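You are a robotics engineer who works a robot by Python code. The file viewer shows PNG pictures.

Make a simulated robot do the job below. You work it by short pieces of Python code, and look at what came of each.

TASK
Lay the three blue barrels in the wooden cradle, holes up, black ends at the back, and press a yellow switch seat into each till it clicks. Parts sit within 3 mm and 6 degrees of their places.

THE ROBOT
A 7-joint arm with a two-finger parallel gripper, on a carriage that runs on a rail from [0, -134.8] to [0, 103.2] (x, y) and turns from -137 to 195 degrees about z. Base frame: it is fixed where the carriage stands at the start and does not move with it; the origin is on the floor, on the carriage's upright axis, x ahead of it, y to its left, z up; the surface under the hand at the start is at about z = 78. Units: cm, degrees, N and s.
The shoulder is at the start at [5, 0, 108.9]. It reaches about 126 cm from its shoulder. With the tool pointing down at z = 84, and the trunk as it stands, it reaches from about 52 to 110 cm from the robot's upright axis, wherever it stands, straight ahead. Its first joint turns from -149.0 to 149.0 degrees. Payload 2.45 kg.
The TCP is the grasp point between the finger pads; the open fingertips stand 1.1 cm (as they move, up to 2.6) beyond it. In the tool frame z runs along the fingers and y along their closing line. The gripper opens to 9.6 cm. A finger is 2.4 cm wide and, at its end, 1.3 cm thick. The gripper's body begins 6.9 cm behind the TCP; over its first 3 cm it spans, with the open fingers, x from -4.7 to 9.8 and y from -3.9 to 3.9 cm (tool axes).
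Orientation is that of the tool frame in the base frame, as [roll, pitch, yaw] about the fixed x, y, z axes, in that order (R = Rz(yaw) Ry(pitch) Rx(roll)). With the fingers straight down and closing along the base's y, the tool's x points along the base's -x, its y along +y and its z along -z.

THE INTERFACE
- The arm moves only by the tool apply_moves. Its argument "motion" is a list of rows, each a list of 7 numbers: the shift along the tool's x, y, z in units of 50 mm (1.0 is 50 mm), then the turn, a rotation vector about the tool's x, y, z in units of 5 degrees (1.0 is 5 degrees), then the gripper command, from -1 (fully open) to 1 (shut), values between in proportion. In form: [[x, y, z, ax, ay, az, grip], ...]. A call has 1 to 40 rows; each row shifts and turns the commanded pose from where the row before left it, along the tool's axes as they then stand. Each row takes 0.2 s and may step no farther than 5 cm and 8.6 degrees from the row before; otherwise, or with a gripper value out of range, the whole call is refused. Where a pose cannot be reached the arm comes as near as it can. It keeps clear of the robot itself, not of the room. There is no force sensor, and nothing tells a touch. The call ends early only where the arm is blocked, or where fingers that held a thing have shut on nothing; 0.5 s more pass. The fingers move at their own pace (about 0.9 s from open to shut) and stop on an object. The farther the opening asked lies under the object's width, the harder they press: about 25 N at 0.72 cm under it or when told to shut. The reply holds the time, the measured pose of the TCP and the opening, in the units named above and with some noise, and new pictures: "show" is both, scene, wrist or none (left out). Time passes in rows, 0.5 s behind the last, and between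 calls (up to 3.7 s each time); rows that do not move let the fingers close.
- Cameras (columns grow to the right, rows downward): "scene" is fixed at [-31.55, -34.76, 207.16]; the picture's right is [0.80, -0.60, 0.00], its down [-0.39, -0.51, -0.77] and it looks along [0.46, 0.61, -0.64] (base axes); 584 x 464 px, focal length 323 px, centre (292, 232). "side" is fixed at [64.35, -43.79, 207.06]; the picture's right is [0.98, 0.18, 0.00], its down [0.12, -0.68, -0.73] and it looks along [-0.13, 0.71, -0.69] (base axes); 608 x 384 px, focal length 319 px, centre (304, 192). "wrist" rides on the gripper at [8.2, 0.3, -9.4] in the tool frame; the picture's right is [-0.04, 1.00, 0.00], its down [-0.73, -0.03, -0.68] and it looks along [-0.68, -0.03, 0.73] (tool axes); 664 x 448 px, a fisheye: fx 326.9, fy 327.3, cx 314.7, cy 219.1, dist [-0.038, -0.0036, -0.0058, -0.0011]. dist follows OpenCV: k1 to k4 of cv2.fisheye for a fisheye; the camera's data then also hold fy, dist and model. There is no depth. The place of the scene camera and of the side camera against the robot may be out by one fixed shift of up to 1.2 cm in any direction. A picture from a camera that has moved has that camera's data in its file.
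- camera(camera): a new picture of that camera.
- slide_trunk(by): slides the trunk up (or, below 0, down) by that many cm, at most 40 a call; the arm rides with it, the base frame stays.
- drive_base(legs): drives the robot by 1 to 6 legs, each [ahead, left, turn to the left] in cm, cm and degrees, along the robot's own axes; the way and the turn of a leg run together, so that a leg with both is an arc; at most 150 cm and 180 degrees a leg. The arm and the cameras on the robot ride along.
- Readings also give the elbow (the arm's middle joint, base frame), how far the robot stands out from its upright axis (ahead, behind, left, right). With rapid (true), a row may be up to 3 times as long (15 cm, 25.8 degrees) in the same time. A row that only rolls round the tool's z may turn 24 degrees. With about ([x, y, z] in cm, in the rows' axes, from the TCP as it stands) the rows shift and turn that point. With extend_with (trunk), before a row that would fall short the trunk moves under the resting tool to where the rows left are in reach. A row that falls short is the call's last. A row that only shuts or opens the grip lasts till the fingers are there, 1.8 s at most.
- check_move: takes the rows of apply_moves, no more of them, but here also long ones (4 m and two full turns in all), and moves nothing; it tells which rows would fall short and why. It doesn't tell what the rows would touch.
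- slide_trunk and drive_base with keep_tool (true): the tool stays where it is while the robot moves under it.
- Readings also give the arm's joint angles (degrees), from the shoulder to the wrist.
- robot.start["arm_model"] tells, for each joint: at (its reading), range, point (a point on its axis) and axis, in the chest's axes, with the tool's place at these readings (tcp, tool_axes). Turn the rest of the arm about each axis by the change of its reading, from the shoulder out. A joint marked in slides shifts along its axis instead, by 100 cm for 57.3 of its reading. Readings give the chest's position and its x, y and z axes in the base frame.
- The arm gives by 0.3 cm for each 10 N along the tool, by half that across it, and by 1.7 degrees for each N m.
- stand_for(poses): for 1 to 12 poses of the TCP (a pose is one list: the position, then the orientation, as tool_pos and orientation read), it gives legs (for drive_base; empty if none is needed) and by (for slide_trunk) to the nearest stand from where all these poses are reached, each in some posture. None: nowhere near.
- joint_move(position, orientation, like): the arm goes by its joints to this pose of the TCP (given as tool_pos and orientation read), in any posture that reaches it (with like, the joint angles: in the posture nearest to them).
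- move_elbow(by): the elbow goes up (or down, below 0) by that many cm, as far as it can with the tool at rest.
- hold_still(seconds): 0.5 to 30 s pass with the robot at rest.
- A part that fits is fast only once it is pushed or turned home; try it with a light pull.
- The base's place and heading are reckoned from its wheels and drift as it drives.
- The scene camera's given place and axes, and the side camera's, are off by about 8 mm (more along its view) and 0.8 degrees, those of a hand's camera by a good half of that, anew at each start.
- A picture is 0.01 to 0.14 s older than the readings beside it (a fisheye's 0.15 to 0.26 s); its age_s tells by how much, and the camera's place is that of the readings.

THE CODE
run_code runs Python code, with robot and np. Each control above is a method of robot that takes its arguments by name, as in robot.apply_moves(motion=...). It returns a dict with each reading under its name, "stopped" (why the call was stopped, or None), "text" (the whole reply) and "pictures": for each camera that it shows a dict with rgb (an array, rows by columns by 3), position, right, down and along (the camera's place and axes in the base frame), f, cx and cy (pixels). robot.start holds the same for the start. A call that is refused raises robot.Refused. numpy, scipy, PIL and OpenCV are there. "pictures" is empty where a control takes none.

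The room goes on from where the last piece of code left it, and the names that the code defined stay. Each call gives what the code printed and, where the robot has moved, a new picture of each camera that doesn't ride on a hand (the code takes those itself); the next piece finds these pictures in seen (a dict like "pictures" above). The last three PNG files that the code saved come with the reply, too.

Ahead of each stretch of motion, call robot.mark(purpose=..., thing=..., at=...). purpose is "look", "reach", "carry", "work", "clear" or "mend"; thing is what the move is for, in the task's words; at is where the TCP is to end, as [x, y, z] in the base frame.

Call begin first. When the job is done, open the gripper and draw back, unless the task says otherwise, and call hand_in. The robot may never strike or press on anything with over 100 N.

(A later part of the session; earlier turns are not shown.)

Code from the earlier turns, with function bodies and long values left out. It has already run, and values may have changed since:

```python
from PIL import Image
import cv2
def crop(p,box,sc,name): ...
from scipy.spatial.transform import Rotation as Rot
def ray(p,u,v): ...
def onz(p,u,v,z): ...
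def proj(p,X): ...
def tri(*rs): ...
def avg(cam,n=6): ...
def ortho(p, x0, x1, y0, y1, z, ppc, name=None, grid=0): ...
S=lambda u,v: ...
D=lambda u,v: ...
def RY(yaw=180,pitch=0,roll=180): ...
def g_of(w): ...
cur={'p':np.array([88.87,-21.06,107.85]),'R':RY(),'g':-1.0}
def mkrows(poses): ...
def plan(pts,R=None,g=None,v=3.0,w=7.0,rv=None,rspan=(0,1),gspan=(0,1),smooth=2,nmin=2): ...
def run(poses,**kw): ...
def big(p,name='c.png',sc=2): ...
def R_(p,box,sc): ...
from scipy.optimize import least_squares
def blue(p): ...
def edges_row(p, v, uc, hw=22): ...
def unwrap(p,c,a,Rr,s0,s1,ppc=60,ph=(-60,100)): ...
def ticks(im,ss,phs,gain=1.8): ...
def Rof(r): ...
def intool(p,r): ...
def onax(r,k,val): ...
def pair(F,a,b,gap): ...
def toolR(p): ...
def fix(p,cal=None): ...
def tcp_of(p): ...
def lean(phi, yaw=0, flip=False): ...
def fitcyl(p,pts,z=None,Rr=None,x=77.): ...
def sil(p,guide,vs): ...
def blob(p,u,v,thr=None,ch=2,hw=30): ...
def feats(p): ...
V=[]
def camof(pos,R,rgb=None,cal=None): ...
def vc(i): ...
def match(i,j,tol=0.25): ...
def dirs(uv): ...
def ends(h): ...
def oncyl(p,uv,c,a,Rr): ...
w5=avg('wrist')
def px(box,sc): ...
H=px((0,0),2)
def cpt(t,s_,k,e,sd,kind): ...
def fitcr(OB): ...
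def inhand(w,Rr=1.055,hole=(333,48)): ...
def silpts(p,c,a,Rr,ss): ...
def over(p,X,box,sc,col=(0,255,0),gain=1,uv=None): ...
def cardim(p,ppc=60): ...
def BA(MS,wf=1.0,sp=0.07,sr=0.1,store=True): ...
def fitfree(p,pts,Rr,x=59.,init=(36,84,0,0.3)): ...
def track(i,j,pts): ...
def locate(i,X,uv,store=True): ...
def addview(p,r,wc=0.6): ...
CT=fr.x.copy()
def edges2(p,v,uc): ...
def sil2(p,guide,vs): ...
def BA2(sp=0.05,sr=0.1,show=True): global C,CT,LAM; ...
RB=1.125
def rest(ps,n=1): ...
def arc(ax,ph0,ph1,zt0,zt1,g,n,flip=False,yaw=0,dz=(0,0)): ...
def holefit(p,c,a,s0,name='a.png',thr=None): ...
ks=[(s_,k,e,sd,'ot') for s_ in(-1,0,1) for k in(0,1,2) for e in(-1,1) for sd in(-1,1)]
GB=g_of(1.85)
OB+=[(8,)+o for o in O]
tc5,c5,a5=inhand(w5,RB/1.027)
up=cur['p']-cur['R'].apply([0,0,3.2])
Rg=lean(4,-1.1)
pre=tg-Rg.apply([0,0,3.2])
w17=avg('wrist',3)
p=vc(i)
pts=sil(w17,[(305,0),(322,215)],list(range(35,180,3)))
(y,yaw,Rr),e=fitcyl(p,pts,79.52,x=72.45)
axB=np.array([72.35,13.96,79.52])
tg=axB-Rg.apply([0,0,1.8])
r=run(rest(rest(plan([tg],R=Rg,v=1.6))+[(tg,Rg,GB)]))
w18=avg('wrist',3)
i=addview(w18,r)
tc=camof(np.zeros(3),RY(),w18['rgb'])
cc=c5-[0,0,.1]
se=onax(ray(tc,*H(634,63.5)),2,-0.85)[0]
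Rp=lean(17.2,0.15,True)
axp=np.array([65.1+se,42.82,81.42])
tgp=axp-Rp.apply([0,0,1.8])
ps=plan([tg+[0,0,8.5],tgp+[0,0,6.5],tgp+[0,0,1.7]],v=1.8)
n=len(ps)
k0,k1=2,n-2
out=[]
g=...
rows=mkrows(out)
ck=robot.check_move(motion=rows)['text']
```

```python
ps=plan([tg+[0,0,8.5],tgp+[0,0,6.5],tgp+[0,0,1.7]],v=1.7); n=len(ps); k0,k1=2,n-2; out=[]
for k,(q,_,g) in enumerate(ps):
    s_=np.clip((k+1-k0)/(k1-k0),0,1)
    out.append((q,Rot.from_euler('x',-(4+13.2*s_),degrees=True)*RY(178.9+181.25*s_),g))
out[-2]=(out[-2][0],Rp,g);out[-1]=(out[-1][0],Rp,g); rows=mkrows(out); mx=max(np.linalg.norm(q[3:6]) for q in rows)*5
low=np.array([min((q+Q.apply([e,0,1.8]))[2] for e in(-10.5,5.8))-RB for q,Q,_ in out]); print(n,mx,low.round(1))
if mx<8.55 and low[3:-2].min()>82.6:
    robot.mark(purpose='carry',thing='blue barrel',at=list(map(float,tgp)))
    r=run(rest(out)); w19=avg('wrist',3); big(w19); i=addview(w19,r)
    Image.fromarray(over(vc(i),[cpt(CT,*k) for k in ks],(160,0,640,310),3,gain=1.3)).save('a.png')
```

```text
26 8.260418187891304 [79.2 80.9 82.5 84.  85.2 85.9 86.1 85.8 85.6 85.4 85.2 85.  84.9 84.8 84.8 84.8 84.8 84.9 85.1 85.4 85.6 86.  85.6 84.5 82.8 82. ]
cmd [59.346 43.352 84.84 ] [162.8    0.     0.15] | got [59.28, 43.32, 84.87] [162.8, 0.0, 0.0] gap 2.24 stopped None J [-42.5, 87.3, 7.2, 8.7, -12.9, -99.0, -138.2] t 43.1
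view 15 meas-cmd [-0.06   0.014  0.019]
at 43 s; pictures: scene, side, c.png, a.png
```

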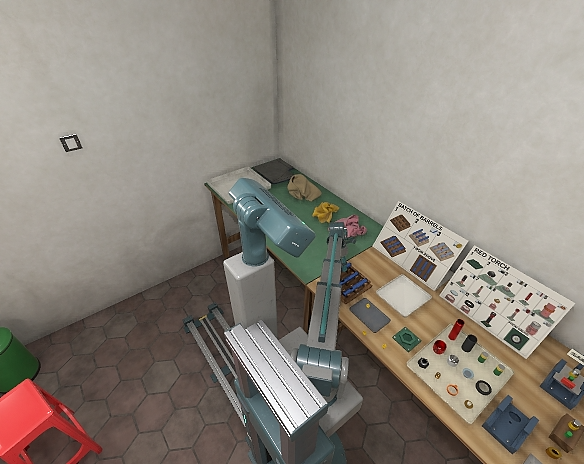

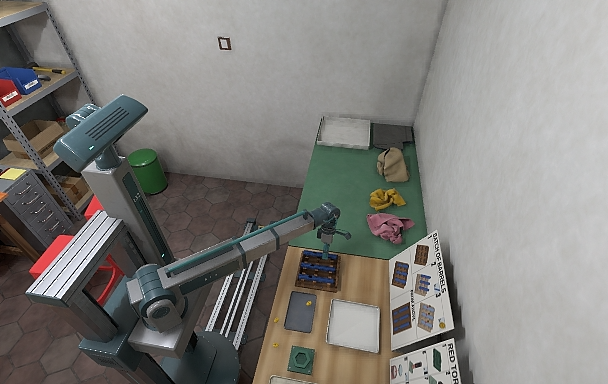

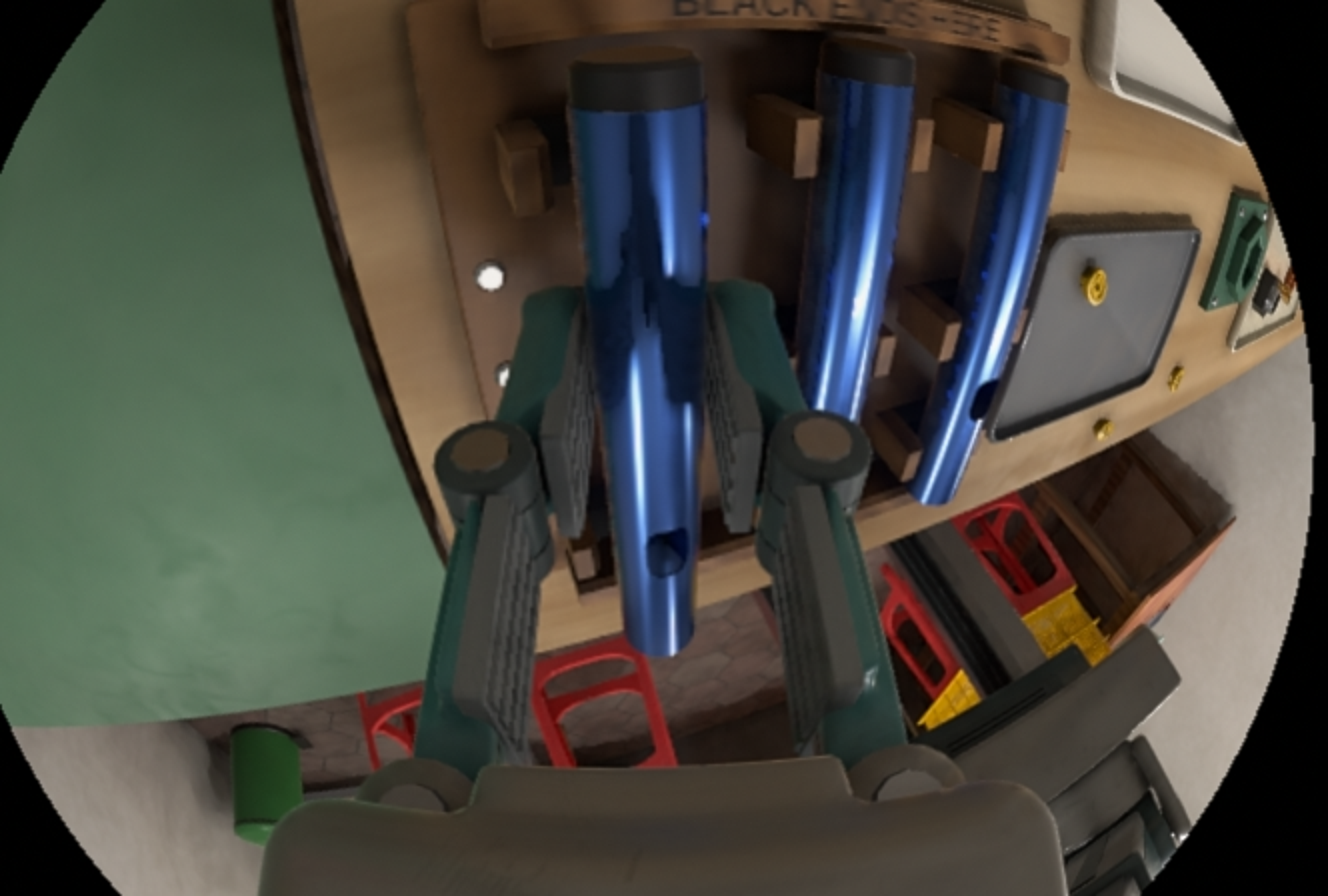

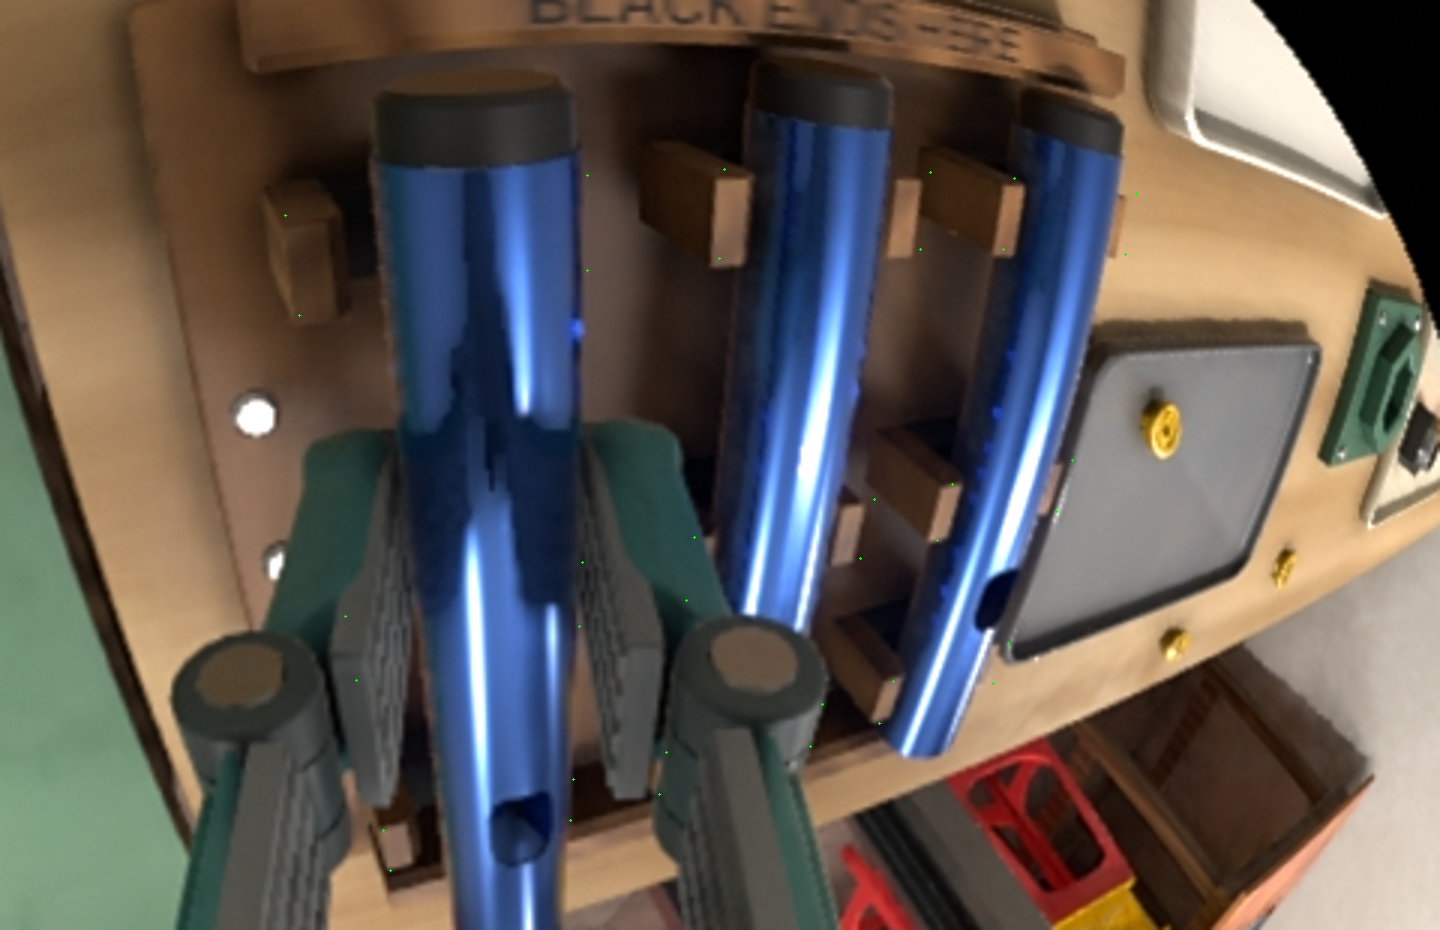

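```python
Pc=px((160,0),3)
O=[(Pc(281,224),(1,2,1,1,'ot')),(Pc(295,325),(1,2,-1,1,'ot')),(Pc(716,179),(0,2,1,1,'ot')),(Pc(712,267),(0,2,-1,1,'ot')),(Pc(921,179),(0,2,1,-1,'ot')),(Pc(912,257),(0,2,-1,-1,'ot')),(Pc(1003,185),(-1,2,1,1,'ot')),(Pc(993,256),(-1,2,-1,1,'ot')),(Pc(1126,197),(-1,2,1,-1,'ot')),(Pc(1116,256),(-1,2,-1,-1,'ot')),(Pc(865,503),(0,1,1,-1,'ot')),(Pc(851,561),(0,1,-1,-1,'ot')),(Pc(942,487),(-1,1,1,1,'ot')),(Pc(927,542),(-1,1,-1,1,'ot')),(Pc(884,682),(-1,0,1,1,'ot')),(Pc(871,722),(-1,0,-1,1,'ot')),(Pc(382,829),(1,0,1,1,'ot')),(Pc(389,868),(1,0,-1,1,'ot')),(Pc(254,73),(0,0,0,1,'wall')),(Pc(1122,97),(0,0,0,-1,'wall')),(Pc(642,141),(0,2,1,1,'ob'))]
OB+=[(15,)+o for o in O]; BA2(); v=V[15]
tc5,c5,a5=inhand(w5,RB/1.027); W=v['Rb']*RY().inv(); cc=c5-[0,0,.1]; tc=camof(np.zeros(3),RY(),w19['rgb']); se=onax(ray(tc,*H(634,63.5)),2,-0.85)[0]
print('axis',v['pb']+W.apply(cc),W.apply(a5),'end',v['pb'][0]-se,'other ends',onax(ray(vc(15),*H(875,52)),2,82.2),onax(ray(vc(15),*H(1043,71)),2,82.1))
crop(w19,(535,170,605,230),14,'a.png')
```

```text
cal [-0.767 -0.272  0.722  0.249 -0.127  0.448  1.146  2.367] Z0,lam [0.846 0.17 ] sd [0.027 0.02  0.084 0.053 0.071 0.066] [0.088 0.03 ] 643.2906284958177
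{'x': 62.65, 'y': 36.83, 'yaw': 0.02, 'pitch': 5.98, 'x0': -11.79, 'x1': -6.38, 'hw': 0.69, 'yo': 1.96, 'yi': 1.19, 'zp': 79.21, 'zpad': 80.19, 'ztop': 81.51, 'xw': 2.66, 'zw': 80.81, 'yw': 7.97, 'xe': 3.74, 'ye': 9.41}
[[ 0.012 -0.063 -0.078 -0.071 -0.028 -0.013]
 [-0.114  0.123 -0.044 -0.159  0.164 -0.051]
 [-0.126 -0.041  0.026  0.17  -0.063 -0.002]
 [ 0.139  0.098  0.118 -0.074 -0.025 -0.005]
 [-0.111  0.132 -0.02  -0.058 -0.041  0.125]
 [-0.034 -0.159  0.108 -0.114 -0.022  0.038]
 [-0.009  0.009  0.045  0.088  0.021 -0.034]
 [ 0.015 -0.013 -0.106  0.046  0.052  0.019]
 [-0.02   0.003 -0.082  0.032 -0.001  0.004]
 [ 0.    -0.     0.     0.    -0.    -0.   ]
 [-0.     0.     0.     0.     0.    -0.   ]
 [-0.001  0.044 -0.016  0.033 -0.007 -0.085]
 [-0.     0.    -0.     0.    -0.     0.   ]
 [ 0.     0.     0.     0.     0.    -0.   ]
 [ 0.     0.     0.    -0.    -0.    -0.   ]
 [ 0.054 -0.034  0.123 -0.104  0.087 -0.01 ]]
axis [ 0.     0.019 -1.74 ] yaw,pitch [-0.109 -0.36 ] 0.008670098110648132
axis [59.376 42.756 83.219] [-1.    -0.001 -0.006] end 65.18808748810004 other ends [65.04  37.376 82.2  ] [65.166 31.548 82.1  ]
at 43 s; pictures: a.png
```

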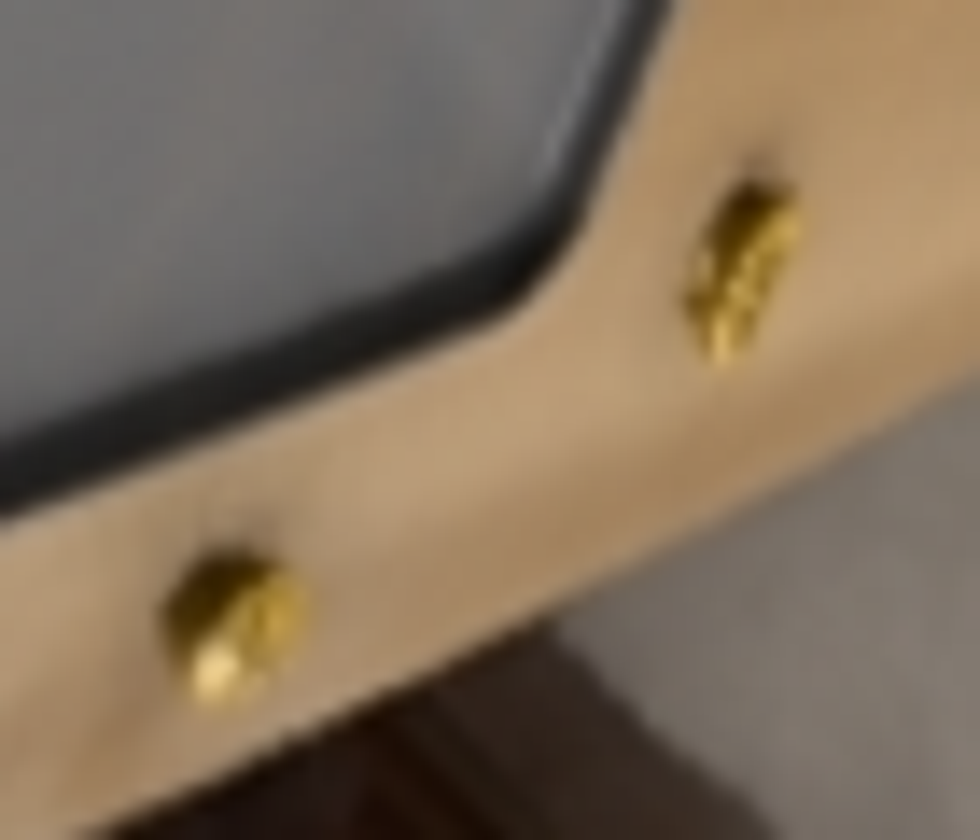

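```python
tgp=cur['p']+[-0.14,0.04,-1.75]
ps=rest(plan([tgp+[0,0,1.0],tgp],R=Rp,v=0.9))+[(tgp,Rp,g_of(3.0))]
r=run(rest(ps)); w20=avg('wrist',3); big(w20); i=addview(w20,r)
tc=camof(np.zeros(3),RY(),w20['rgb']); holefit(tc,cc,a5,5.2,thr=90)
Image.fromarray(np.hstack([over(tc,silpts(tc,cc,a5,RB,np.arange(-5.6,10.4,.3)),b,6,gain=1.3) for b in((270,0,370,160),(280,190,380,350))])).save('b.png')
```

```text
cmd [59.206 43.392 83.09 ] [162.8    0.     0.15] | got [59.11, 43.21, 83.1] [162.7, -0.1, 0.4] gap 2.99 stopped None J [-42.6, 86.0, 7.2, 8.7, -12.9, -97.6, -138.2] t 44.6
view 16 meas-cmd [-0.063 -0.071  0.021]
hole s 4.93 len 1.44 | phi -6.5..47.6 mid 20.5 centroid 23.2
at 45 s; pictures: scene, side, c.png, a.png, b.png
```

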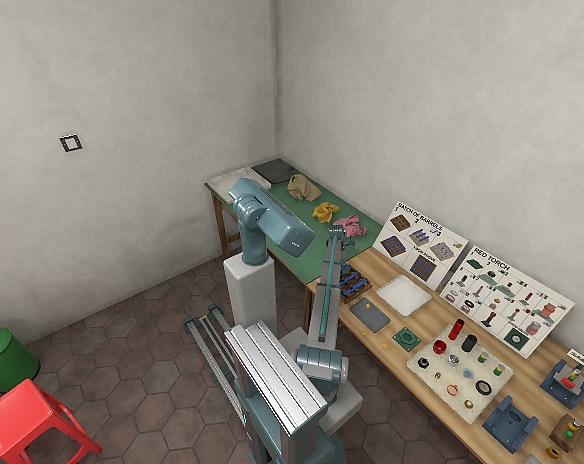

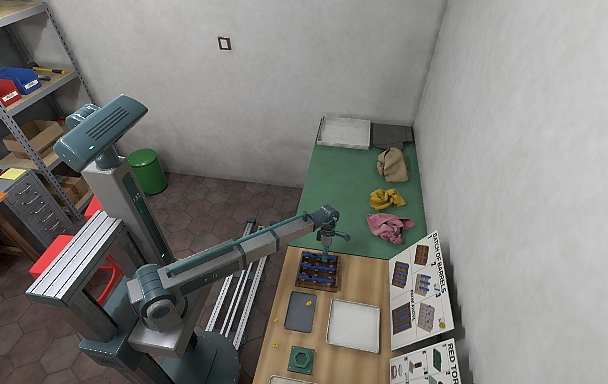

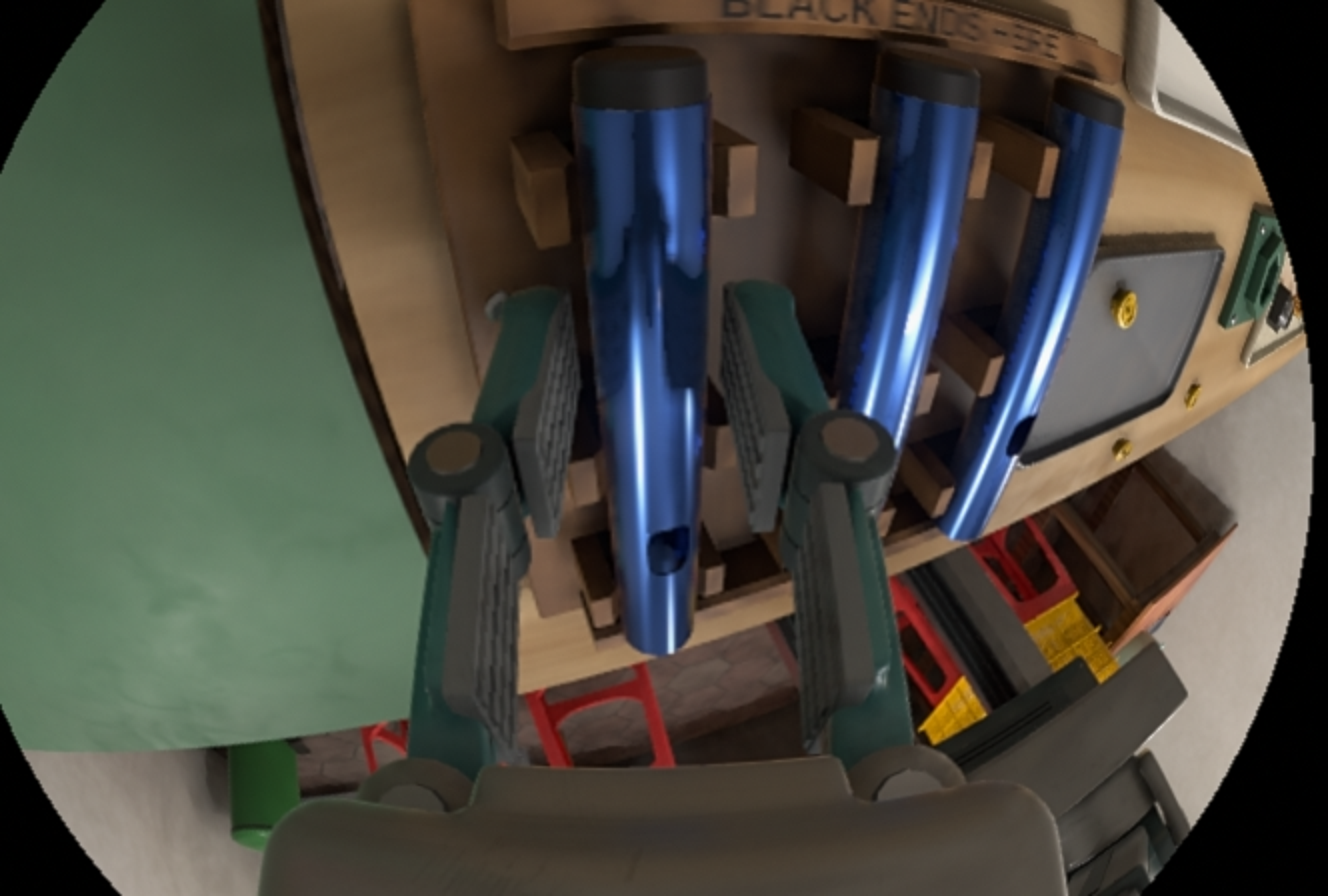

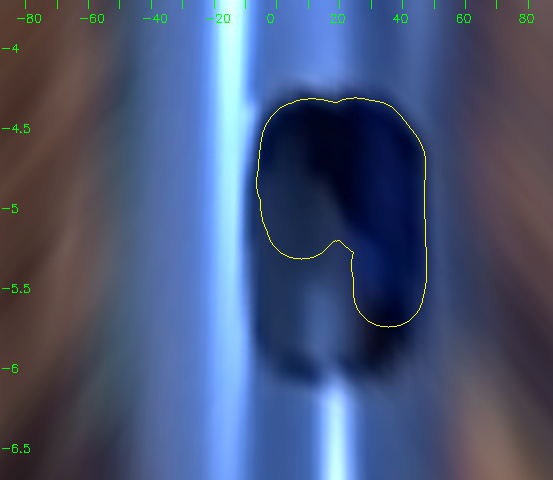

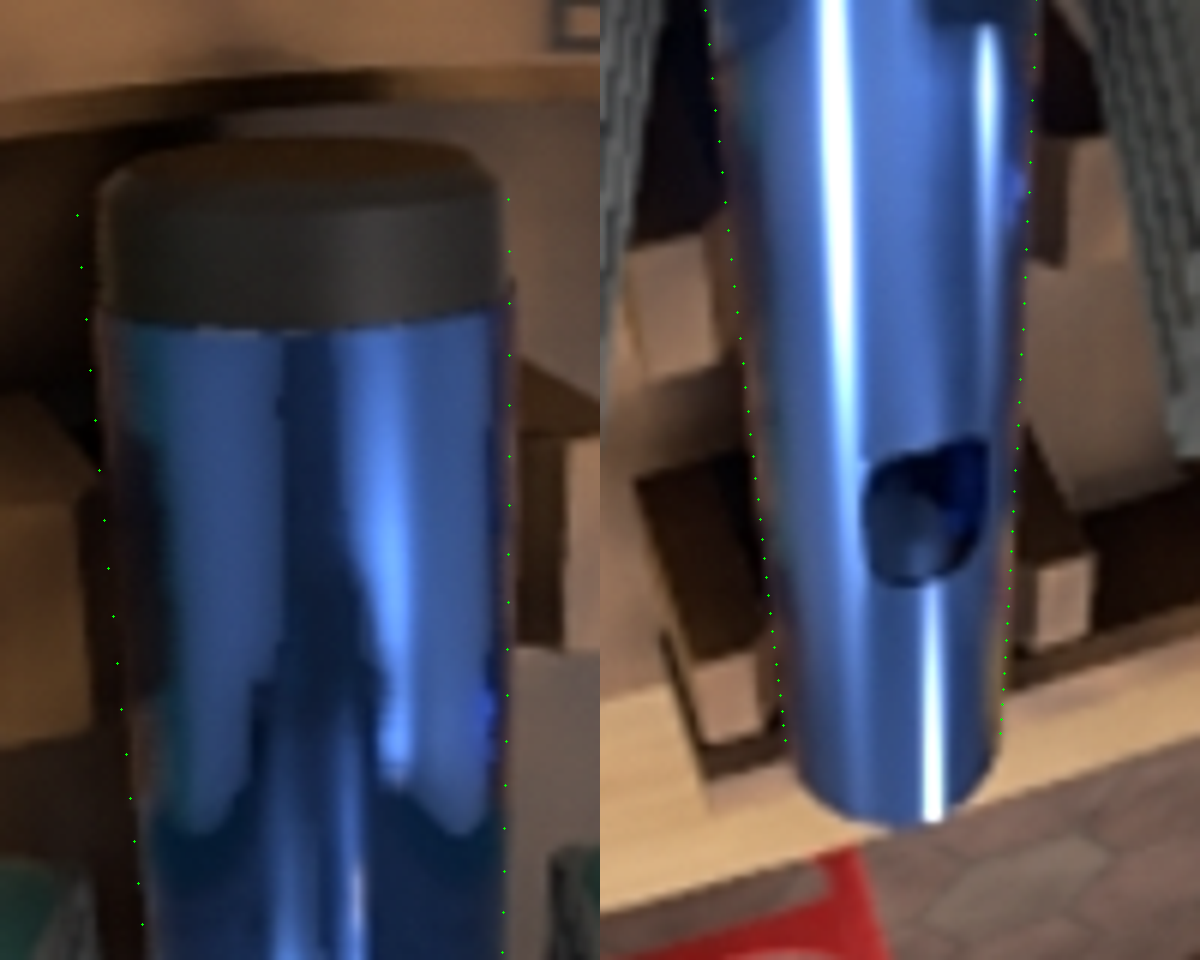

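```python
def lookat(p,X,half=1.8,n=400,gain=1.0,full=False):
    d=np.array(X,float)-p['position']; D=np.linalg.norm(d); d/=D; rt=np.cross(d,[0,0,1]); rt/=np.linalg.norm(rt); dn=np.cross(d,rt)
    g=np.linspace(-half,half,n); A_,B_=np.meshgrid(g,g); Y=X+A_[...,None]*rt+B_[...,None]*dn
    uv=proj(p,Y.reshape(-1,3)).astype(np.float32); im=cv2.remap(p['rgb'],uv[:,0].reshape(n,n),uv[:,1].reshape(n,n),cv2.INTER_CUBIC)
    im=np.clip(im*gain,0,255).astype(np.uint8)
    q={'position':p['position'],'right':rt,'down':dn,'along':d,'f':D*(n-1)/2/half,'cx':(n-1)/2,'cy':(n-1)/2,'rgb':im}
    return q if full else im
hs=[(4,px((55,88),16)(385,412)),(6,px((0,100),16)(305,425)),(11,px((35,88),16)(403,457)),(12,H(93,262)),(15,H(1097,286)),(16,H(1128,310))]
X,e=tri(*[ray(vc(i),*u) for i,u in hs]); print(X,e)
X1=X.copy(); ims=[lookat(vc(i),X1,gain=1.3,n=380) for i in(4,6,7,8,11,12,15,16)]
Image.fromarray(np.vstack([np.hstack(ims[:4]),np.hstack(ims[4:])])).save('a.png')
Image.fromarray(np.hstack([ortho(vc(i),X[0]-2,X[0]+2,X[1]-2,X[1]+2,X[2],110,None,1) for i in(4,11,12)])).save('b.png')
```

```text
[55.329 19.926 78.978] [0.01, 0.014, 0.019, 0.051, 0.094, 0.054]
at 45 s; pictures: a.png, b.png
```

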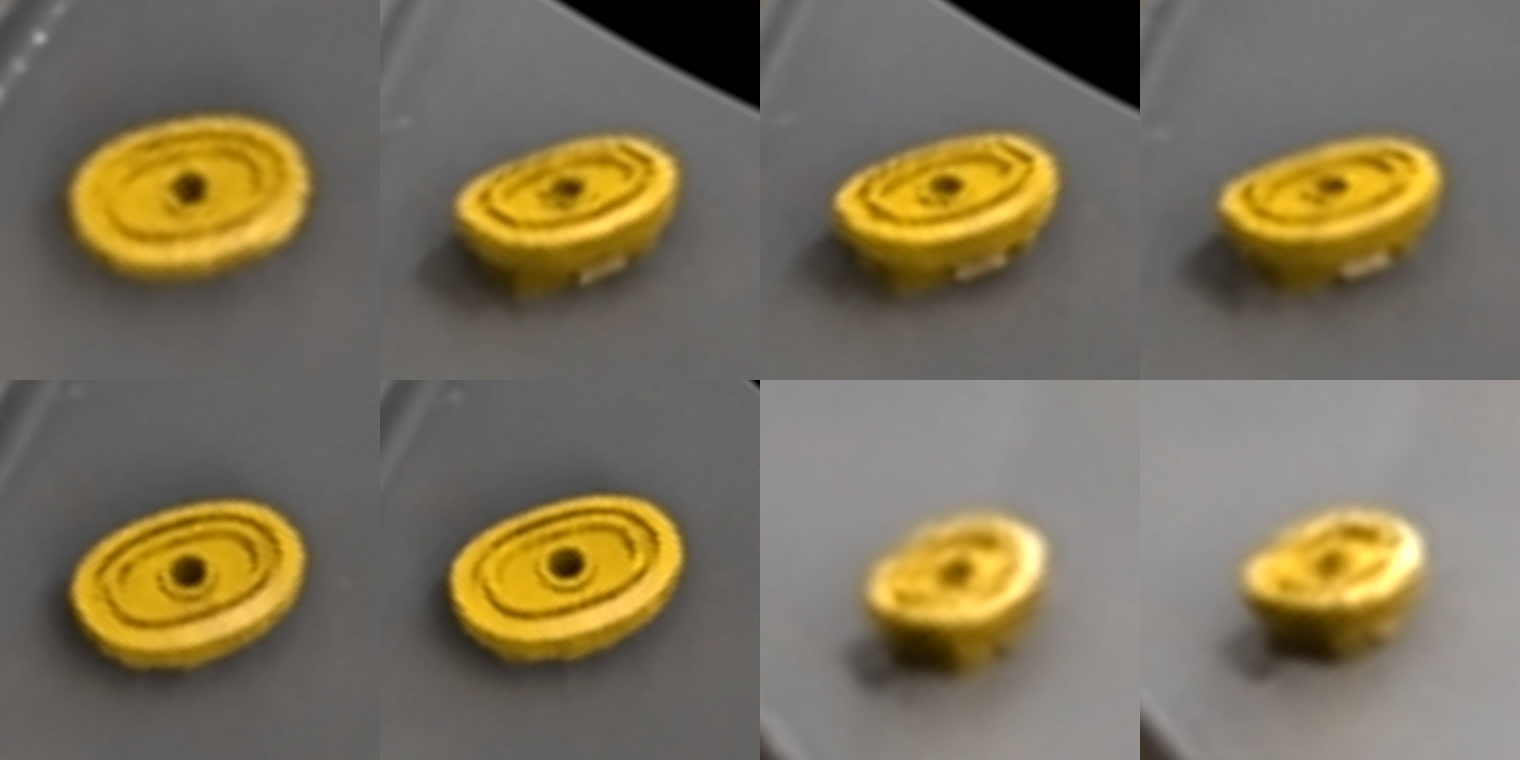

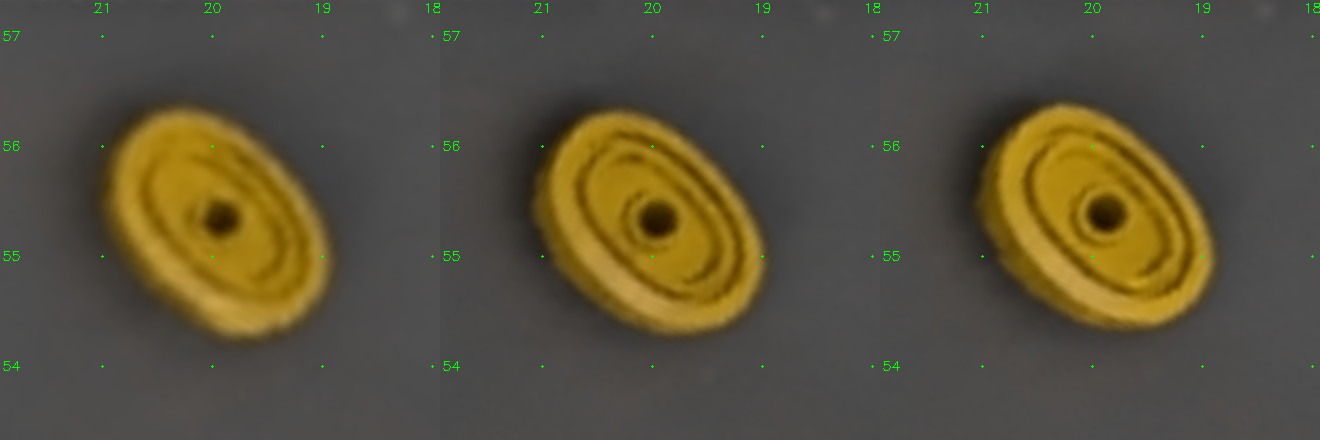

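```python
TH=np.linspace(0,2*np.pi,72,endpoint=False)
def se_(a,b,n): return np.c_[a*np.sign(np.cos(TH))*abs(np.cos(TH))**(2/n),b*np.sign(np.sin(TH))*abs(np.sin(TH))**(2/n)]
def seatpts(sh):
    a,b,n,k,t,h=sh; o=se_(a,b,n); z=-k*o[:,1]**2; st=se_(0.86,0.5,3)
    return np.vstack([np.c_[o,z],np.c_[o,z-t],np.c_[st,np.full(72,-h)]])
def ymask(im,fr=0.5):
    f=im.astype(float); y=(f[...,0]+f[...,1])/2-f[...,2]; y=y/((f[...,0]+f[...,1])/2+10); n=im.shape[0]
    bg=np.median(np.r_[y[:20].ravel(),y[-20:].ravel()]); fg=np.percentile(y[n//2-40:n//2+40,n//2-40:n//2+40],60)
    m=(y>bg+fr*(fg-bg)).astype(np.uint8); c=max(cv2.findContours(m,cv2.RETR_EXTERNAL,cv2.CHAIN_APPROX_NONE)[0],key=cv2.contourArea)[:,0]; return c.astype(float)
DD=np.c_[np.cos(TH[::2]),np.sin(TH[::2])]
vs=(4,6,7,8,11,12,15,16); LA=[lookat(vc(i),X1,n=380,full=True,gain=1.2) for i in vs]; SU=[(ymask(q['rgb'])@DD.T).max(0) for q in LA]
def wp(x): return Rot.from_euler('z',x[3],degrees=True).apply(seatpts(x[4:10]))+x[:3]
def rs(x):
    P=wp(x); o=x[10:].reshape(-1,2)
    return np.r_[np.concatenate([(((proj(q,P)+oo)@DD.T).max(0)-s_)/2 for q,s_,oo in zip(LA,SU,o)]),o.ravel()/4]
fs=least_squares(rs,np.r_[X1,40,1.13,.72,2.4,.25,.25,.65,np.zeros(2*len(vs))],loss='soft_l1'); print(fs.x[:10],np.std(fs.fun)); SH=fs.x[4:10]; S1=fs.x[:4]
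ims=[]
for q,oo in zip(LA,fs.x[10:].reshape(-1,2)):
    im=q['rgb'].copy()
    for u,v in proj(q,wp(fs.x))+oo: cv2.circle(im,(int(u+.5),int(v+.5)),1,(255,0,0),-1)
    ims.append(im)
Image.fromarray(np.vstack([np.hstack(ims[:4]),np.hstack(ims[4:])])).save('a.png')
# table height by plane sweep on the wood grain
def sweep(i,j,box,zs):
    o=[]
    for z in zs:
        a,b=[cv2.cvtColor(ortho(vc(k),*box,z,12),cv2.COLOR_RGB2GRAY).astype(np.float32) for k in(i,j)]
        a,b=[cv2.GaussianBlur(t,(0,0),1)-cv2.GaussianBlur(t,(0,0),5) for t in(a,b)]; o.append(np.corrcoef(a.ravel(),b.ravel())[0,1])
    return round(zs[int(np.argmax(o))],2),round(max(o),2)
zs=np.arange(77.5,79,.03); print(sweep(10,8,(72,84,30,40),zs),sweep(10,1,(72,86,27,44),zs),sweep(13,1,(69,86,-6,3),zs),sweep(14,10,(72,86,27,36),zs),sweep(2,13,(72,86,-6,3),zs))
```

```text
[55.292 20.075 79.142 47.05   1.162  0.804  2.116  0.13   0.146  0.686] 1.4364228206085257
(np.float64(77.83), np.float64(0.16)) (np.float64(77.5), np.float64(0.28)) (np.float64(77.98), np.float64(0.27)) (np.float64(77.77), np.float64(0.42)) (np.float64(77.89), np.float64(0.31))
at 45 s; pictures: a.png
```

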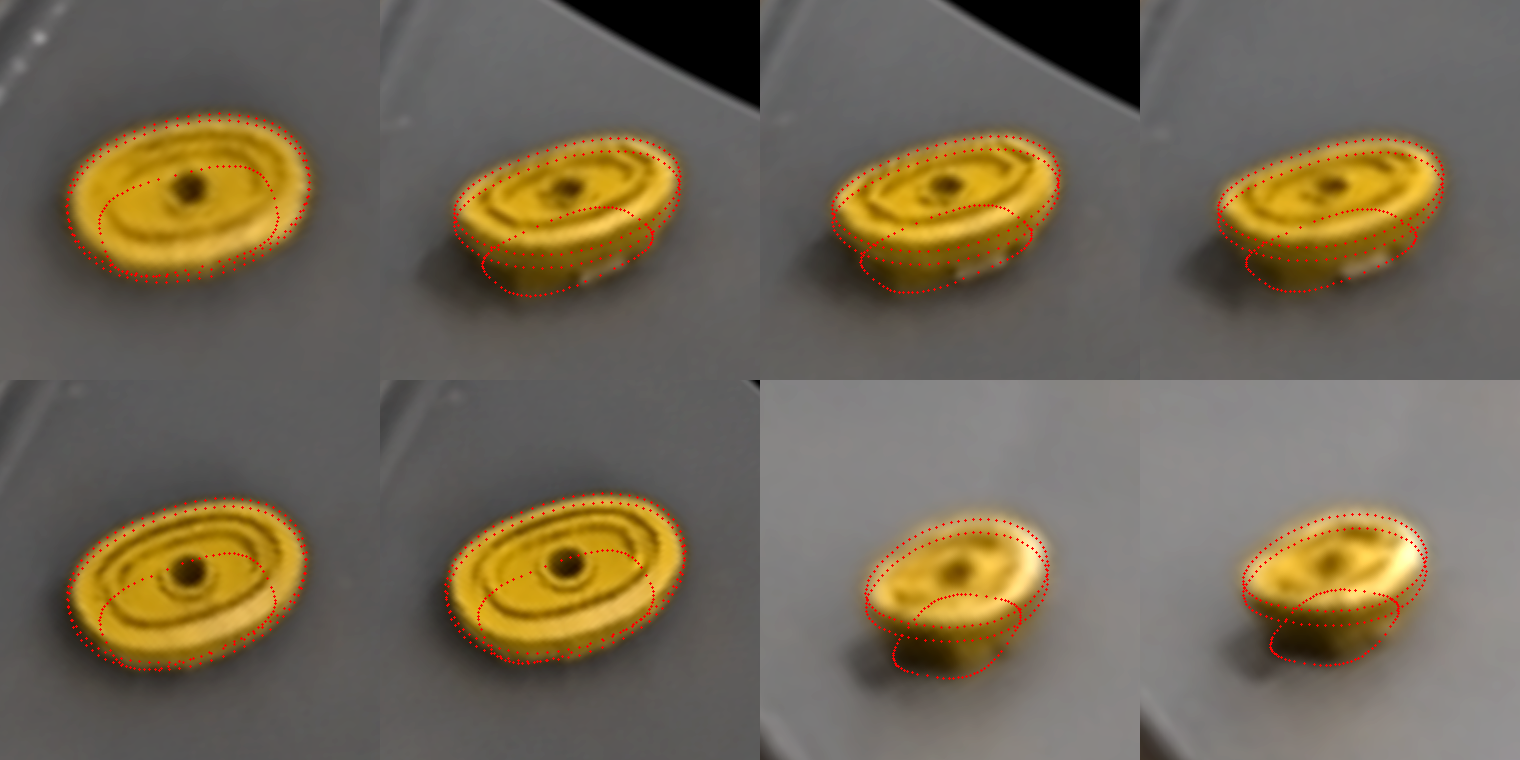

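```python
up=cur['p']-cur['R'].apply([0,0,3.2])
robot.mark(purpose='clear',thing='blue barrel',at=list(map(float,up)))
run(plan([up],v=2.2,nmin=1))
pre=np.array([55.33,19.95,83.2]); Rg=RY(222)
robot.mark(purpose='reach',thing='yellow switch seat',at=[55.33,19.95,81.0])
r=run(rest(plan([up+[0,0,2.5],pre+[0,0.5,4.5],pre],R=Rg,g=g_of(2.4),v=3,w=7.6),2))
w21=avg('wrist',4); big(w21); i=addview(w21,r)
Image.fromarray(np.hstack([lookat(vc(i),X1,n=600,gain=1.3),ortho(vc(i),X1[0]-2,X1[0]+2,X1[1]-2,X1[1]+2,X1[2],150,None,1)[:600]])).save('a.png')
```

```text
cmd [59.204 44.339 86.146] [162.8    0.     0.15] | got [59.13, 44.19, 86.32] [162.7, -0.1, 0.4] gap 2.99 stopped None J [-43.2, 88.4, 7.3, 8.8, -12.9, -100.0, -138.2] t 45.7
cmd [55.33 19.95 83.2 ] [ 180.    0. -138.] | got [55.32, 19.87, 83.33] [-179.7, 0.0, -137.9] gap 2.4 stopped None J [-21.6, 85.8, 1.7, 3.0, -0.2, -85.7, -20.5] t 50.1
view 17 meas-cmd [-0.016 -0.037  0.124]
at 50 s; pictures: scene, side, c.png, a.png
```

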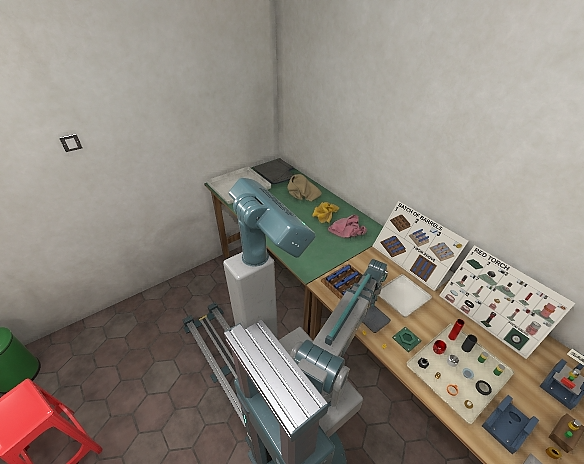

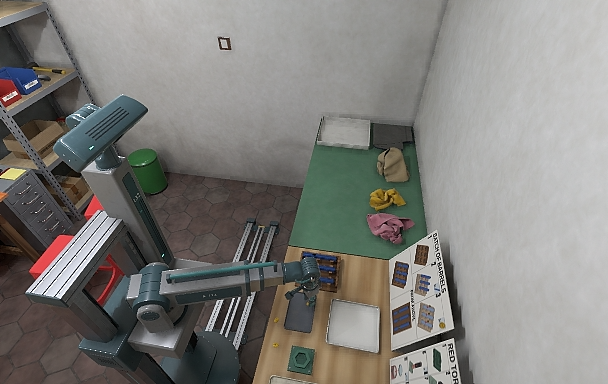

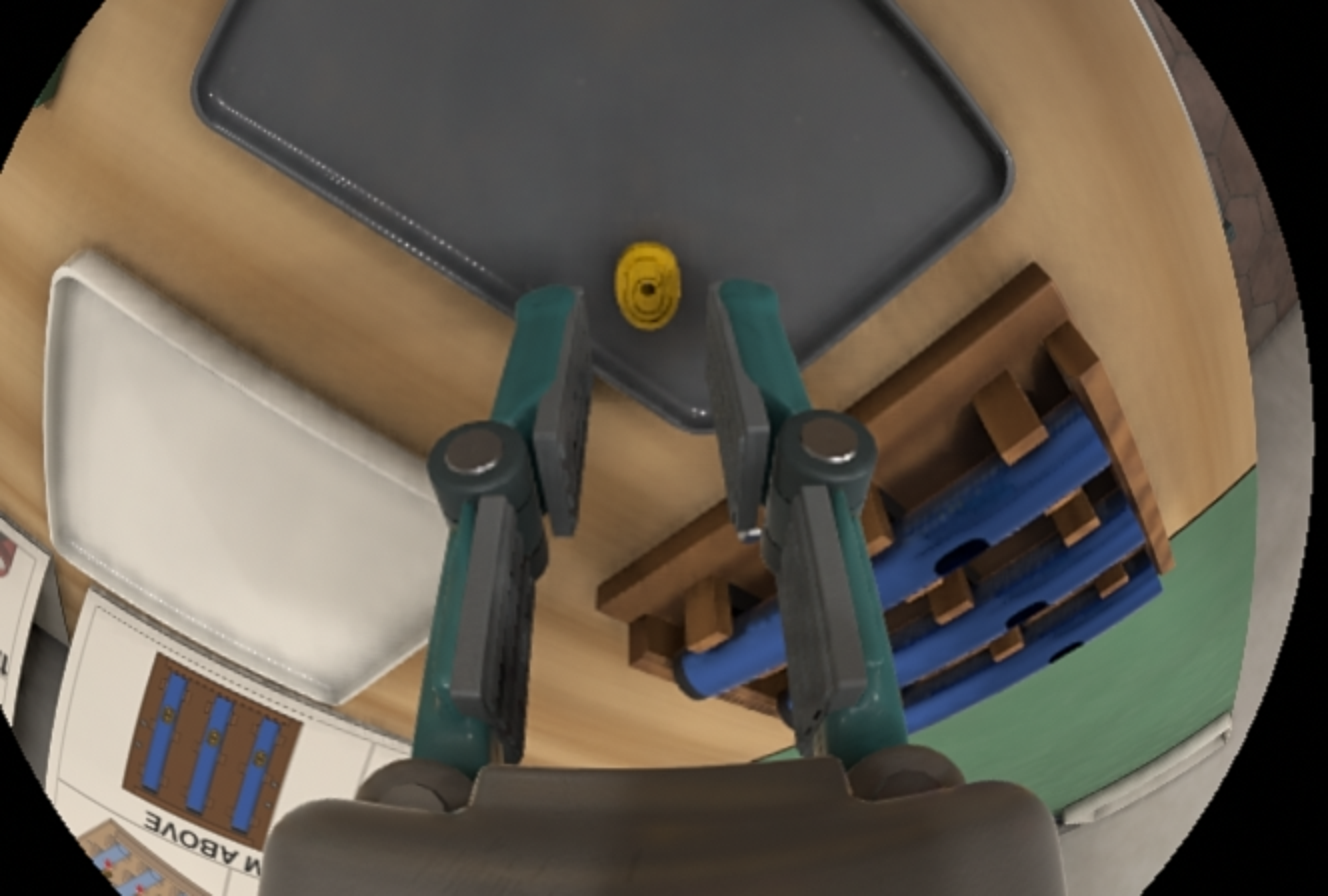

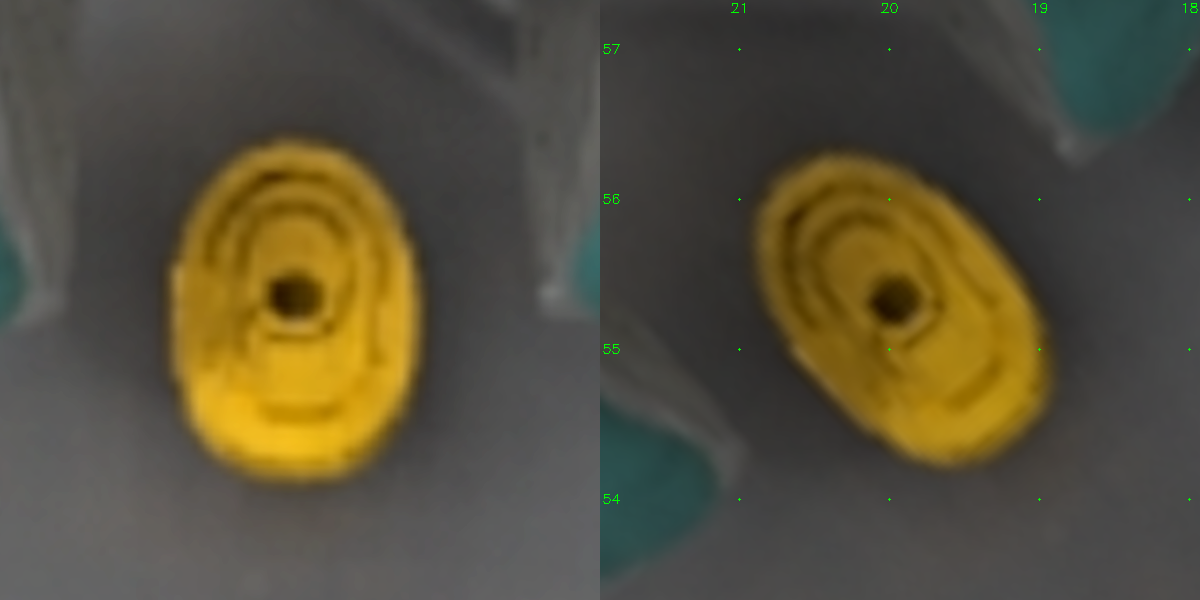

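```python
hs.append((17,H(648,290))); X,e=tri(*[ray(vc(i),*u) for i,u in hs]); print(X,e); X1=X
ims=[]
for z in(78.4,79.2):
    ims.append(np.hstack([np.clip(ortho(vc(i),54,60,14,25.5,z,42,None,1)*1.6,0,255).astype(np.uint8) for i in(17,12,15)]))
Image.fromarray(np.vstack(ims)).save('b.png')
vs=(4,6,7,8,11,12,15,16,17); LA=[lookat(vc(i),X1,n=380,full=True,gain=1.2) for i in vs]
def ymask(im,fr=0.5):
    f=im.astype(float); y=(f[...,0]+f[...,1])/2-f[...,2]; y=y/((f[...,0]+f[...,1])/2+10); n=im.shape[0]
    bg=np.median(np.r_[y[:20].ravel(),y[-20:].ravel()]); fg=np.percentile(y[n//2-40:n//2+40,n//2-40:n//2+40],60)
    m=(y>bg+fr*(fg-bg)).astype(np.uint8); c=max(cv2.findContours(m,cv2.RETR_EXTERNAL,cv2.CHAIN_APPROX_NONE)[0],key=cv2.contourArea)[:,0]; return c.astype(float)
SU=[(ymask(q['rgb'],.4)@DD.T).max(0) for q in LA]
def rs(x):
    P=wp(x); o=x[10:].reshape(-1,2)
    return np.r_[np.concatenate([(((proj(q,P)+oo)@DD.T).max(0)-s_)/(6 if k in(6,7) else 2) for k,(q,s_,oo) in enumerate(zip(LA,SU,o))]),o.ravel()/4,(x[:2]-X1[:2])/0.003]
fs=least_squares(rs,np.r_[X1,42,1.13,.72,2.4,.25,.25,.65,np.zeros(2*len(vs))],loss='soft_l1'); print(fs.x[:10],np.std(fs.fun)); SH=fs.x[4:10]; S1=fs.x[:4]
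ims=[]
for q,oo in zip(LA,fs.x[10:].reshape(-1,2)):
    im=q['rgb'].copy()
    for u,v in proj(q,wp(fs.x))+oo: cv2.circle(im,(int(u+.5),int(v+.5)),1,(255,0,0),-1)
    ims.append(im)
Image.fromarray(np.vstack([np.hstack(ims[:4]),np.hstack(ims[5:])])).save('a.png')
```

```text
[55.328 19.94  78.991] [0.018, 0.013, 0.014, 0.054, 0.098, 0.046, 0.02]
code50:3: RuntimeWarning: divide by zero encountered in power
  def se_(a,b,n): return np.c_[a*np.sign(np.cos(TH))*abs(np.cos(TH))**(2/n),b*np.sign(np.sin(TH))*abs(np.sin(TH))**(2/n)]
code50:3: RuntimeWarning: invalid value encountered in multiply
  def se_(a,b,n): return np.c_[a*np.sign(np.cos(TH))*abs(np.cos(TH))**(2/n),b*np.sign(np.sin(TH))*abs(np.sin(TH))**(2/n)]
[55.328 19.941 79.049 45.061  1.179  0.815  2.132  0.138  0.216  0.796] 0.8502523992357552
at 50 s; pictures: b.png, a.png
```

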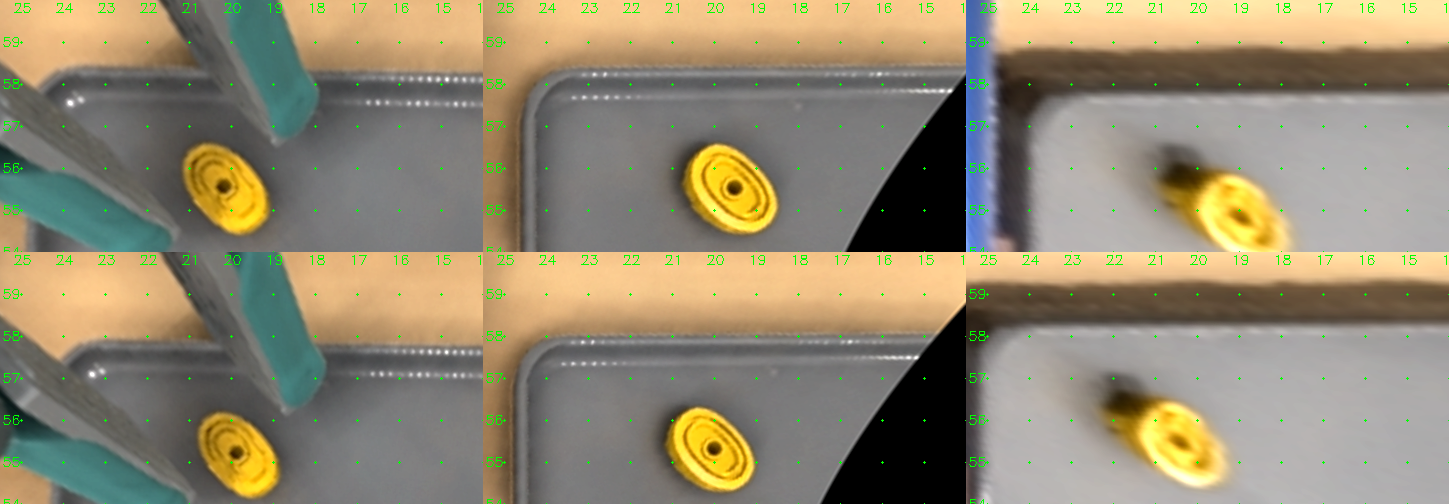

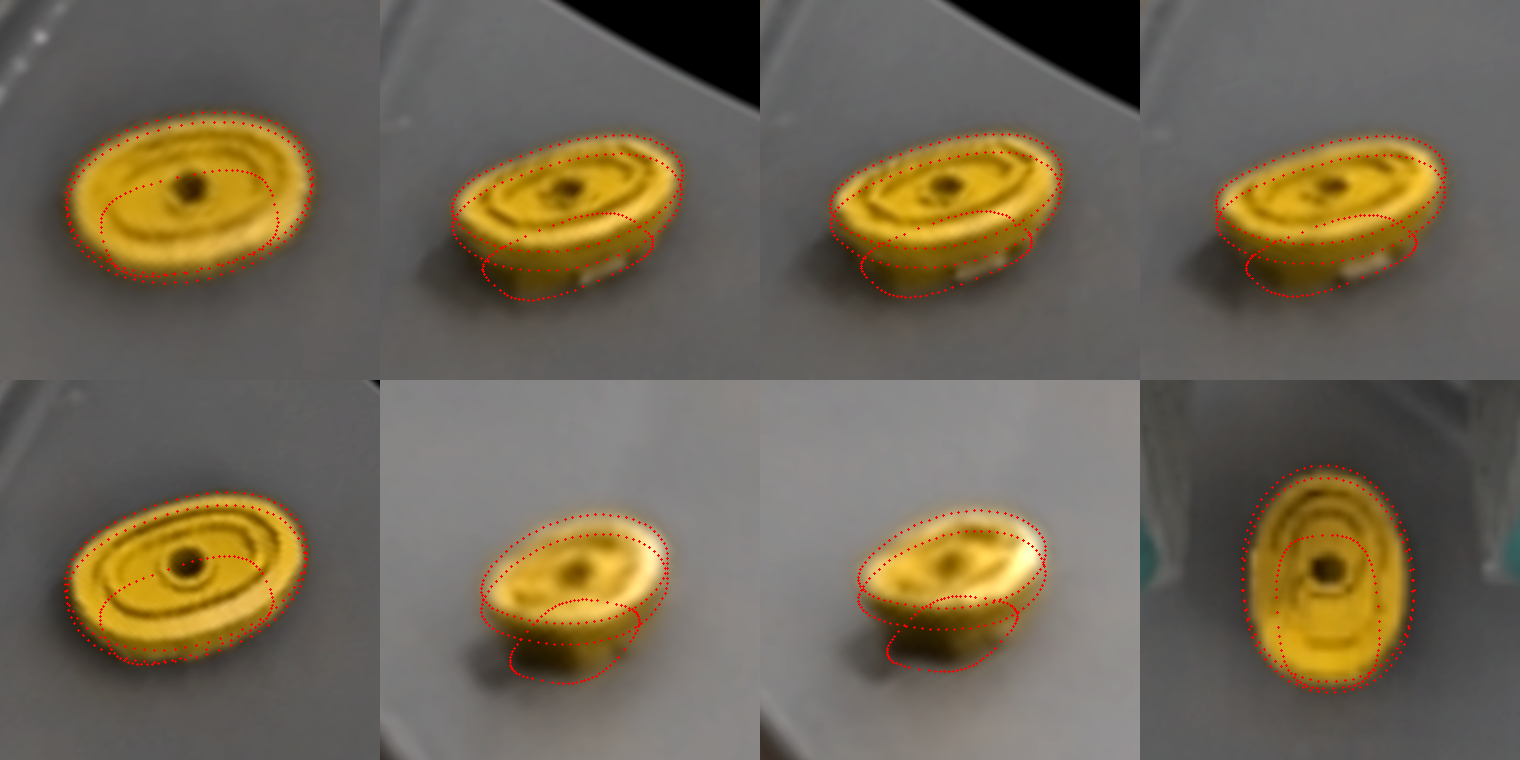

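```python
Rg=RY(222.5); tg=np.array([55.33,19.95,81.02])+Rg.apply([0.2,0,0]); GS=g_of(1.1)
r=run(rest(plan([tg],R=Rg,g=g_of(2.05),v=1.0,gspan=(0,.3)),1))
w22=avg('wrist',3); i=addview(w22,r); print(onax(ray(vc(i),*H(648,334)),2,79.0))
if r['tool_pos'][2]<81.3:
    r=run(rest([(tg,Rg,GS)])); w23=avg('wrist',3); i=addview(w23,r)
    Image.fromarray(np.hstack([over(w,None,(255,110,395,230),5,gain=1.4) for w in(w22,w23)])).save('a.png')
else: big(w22)
```

```text
cmd [55.183 19.815 81.02 ] [ 180.     0.  -137.5] | got [55.09, 19.63, 81.1] [-179.9, -0.1, -137.5] gap 2.06 stopped None J [-21.5, 83.5, 1.7, 3.1, -0.2, -83.5, -21.0] t 51.3
view 18 meas-cmd [-0.054 -0.037  0.019]
[54.971 19.626 79.   ]
cmd [55.183 19.815 81.02 ] [ 180.     0.  -137.5] | got [55.09, 19.63, 81.09] [-179.9, -0.1, -137.5] gap 1.48 stopped None J [-21.5, 83.4, 1.7, 3.1, -0.2, -83.4, -21.0] t 52.2
view 19 meas-cmd [-0.054 -0.037  0.014]
at 52 s; pictures: scene, side, a.png
```

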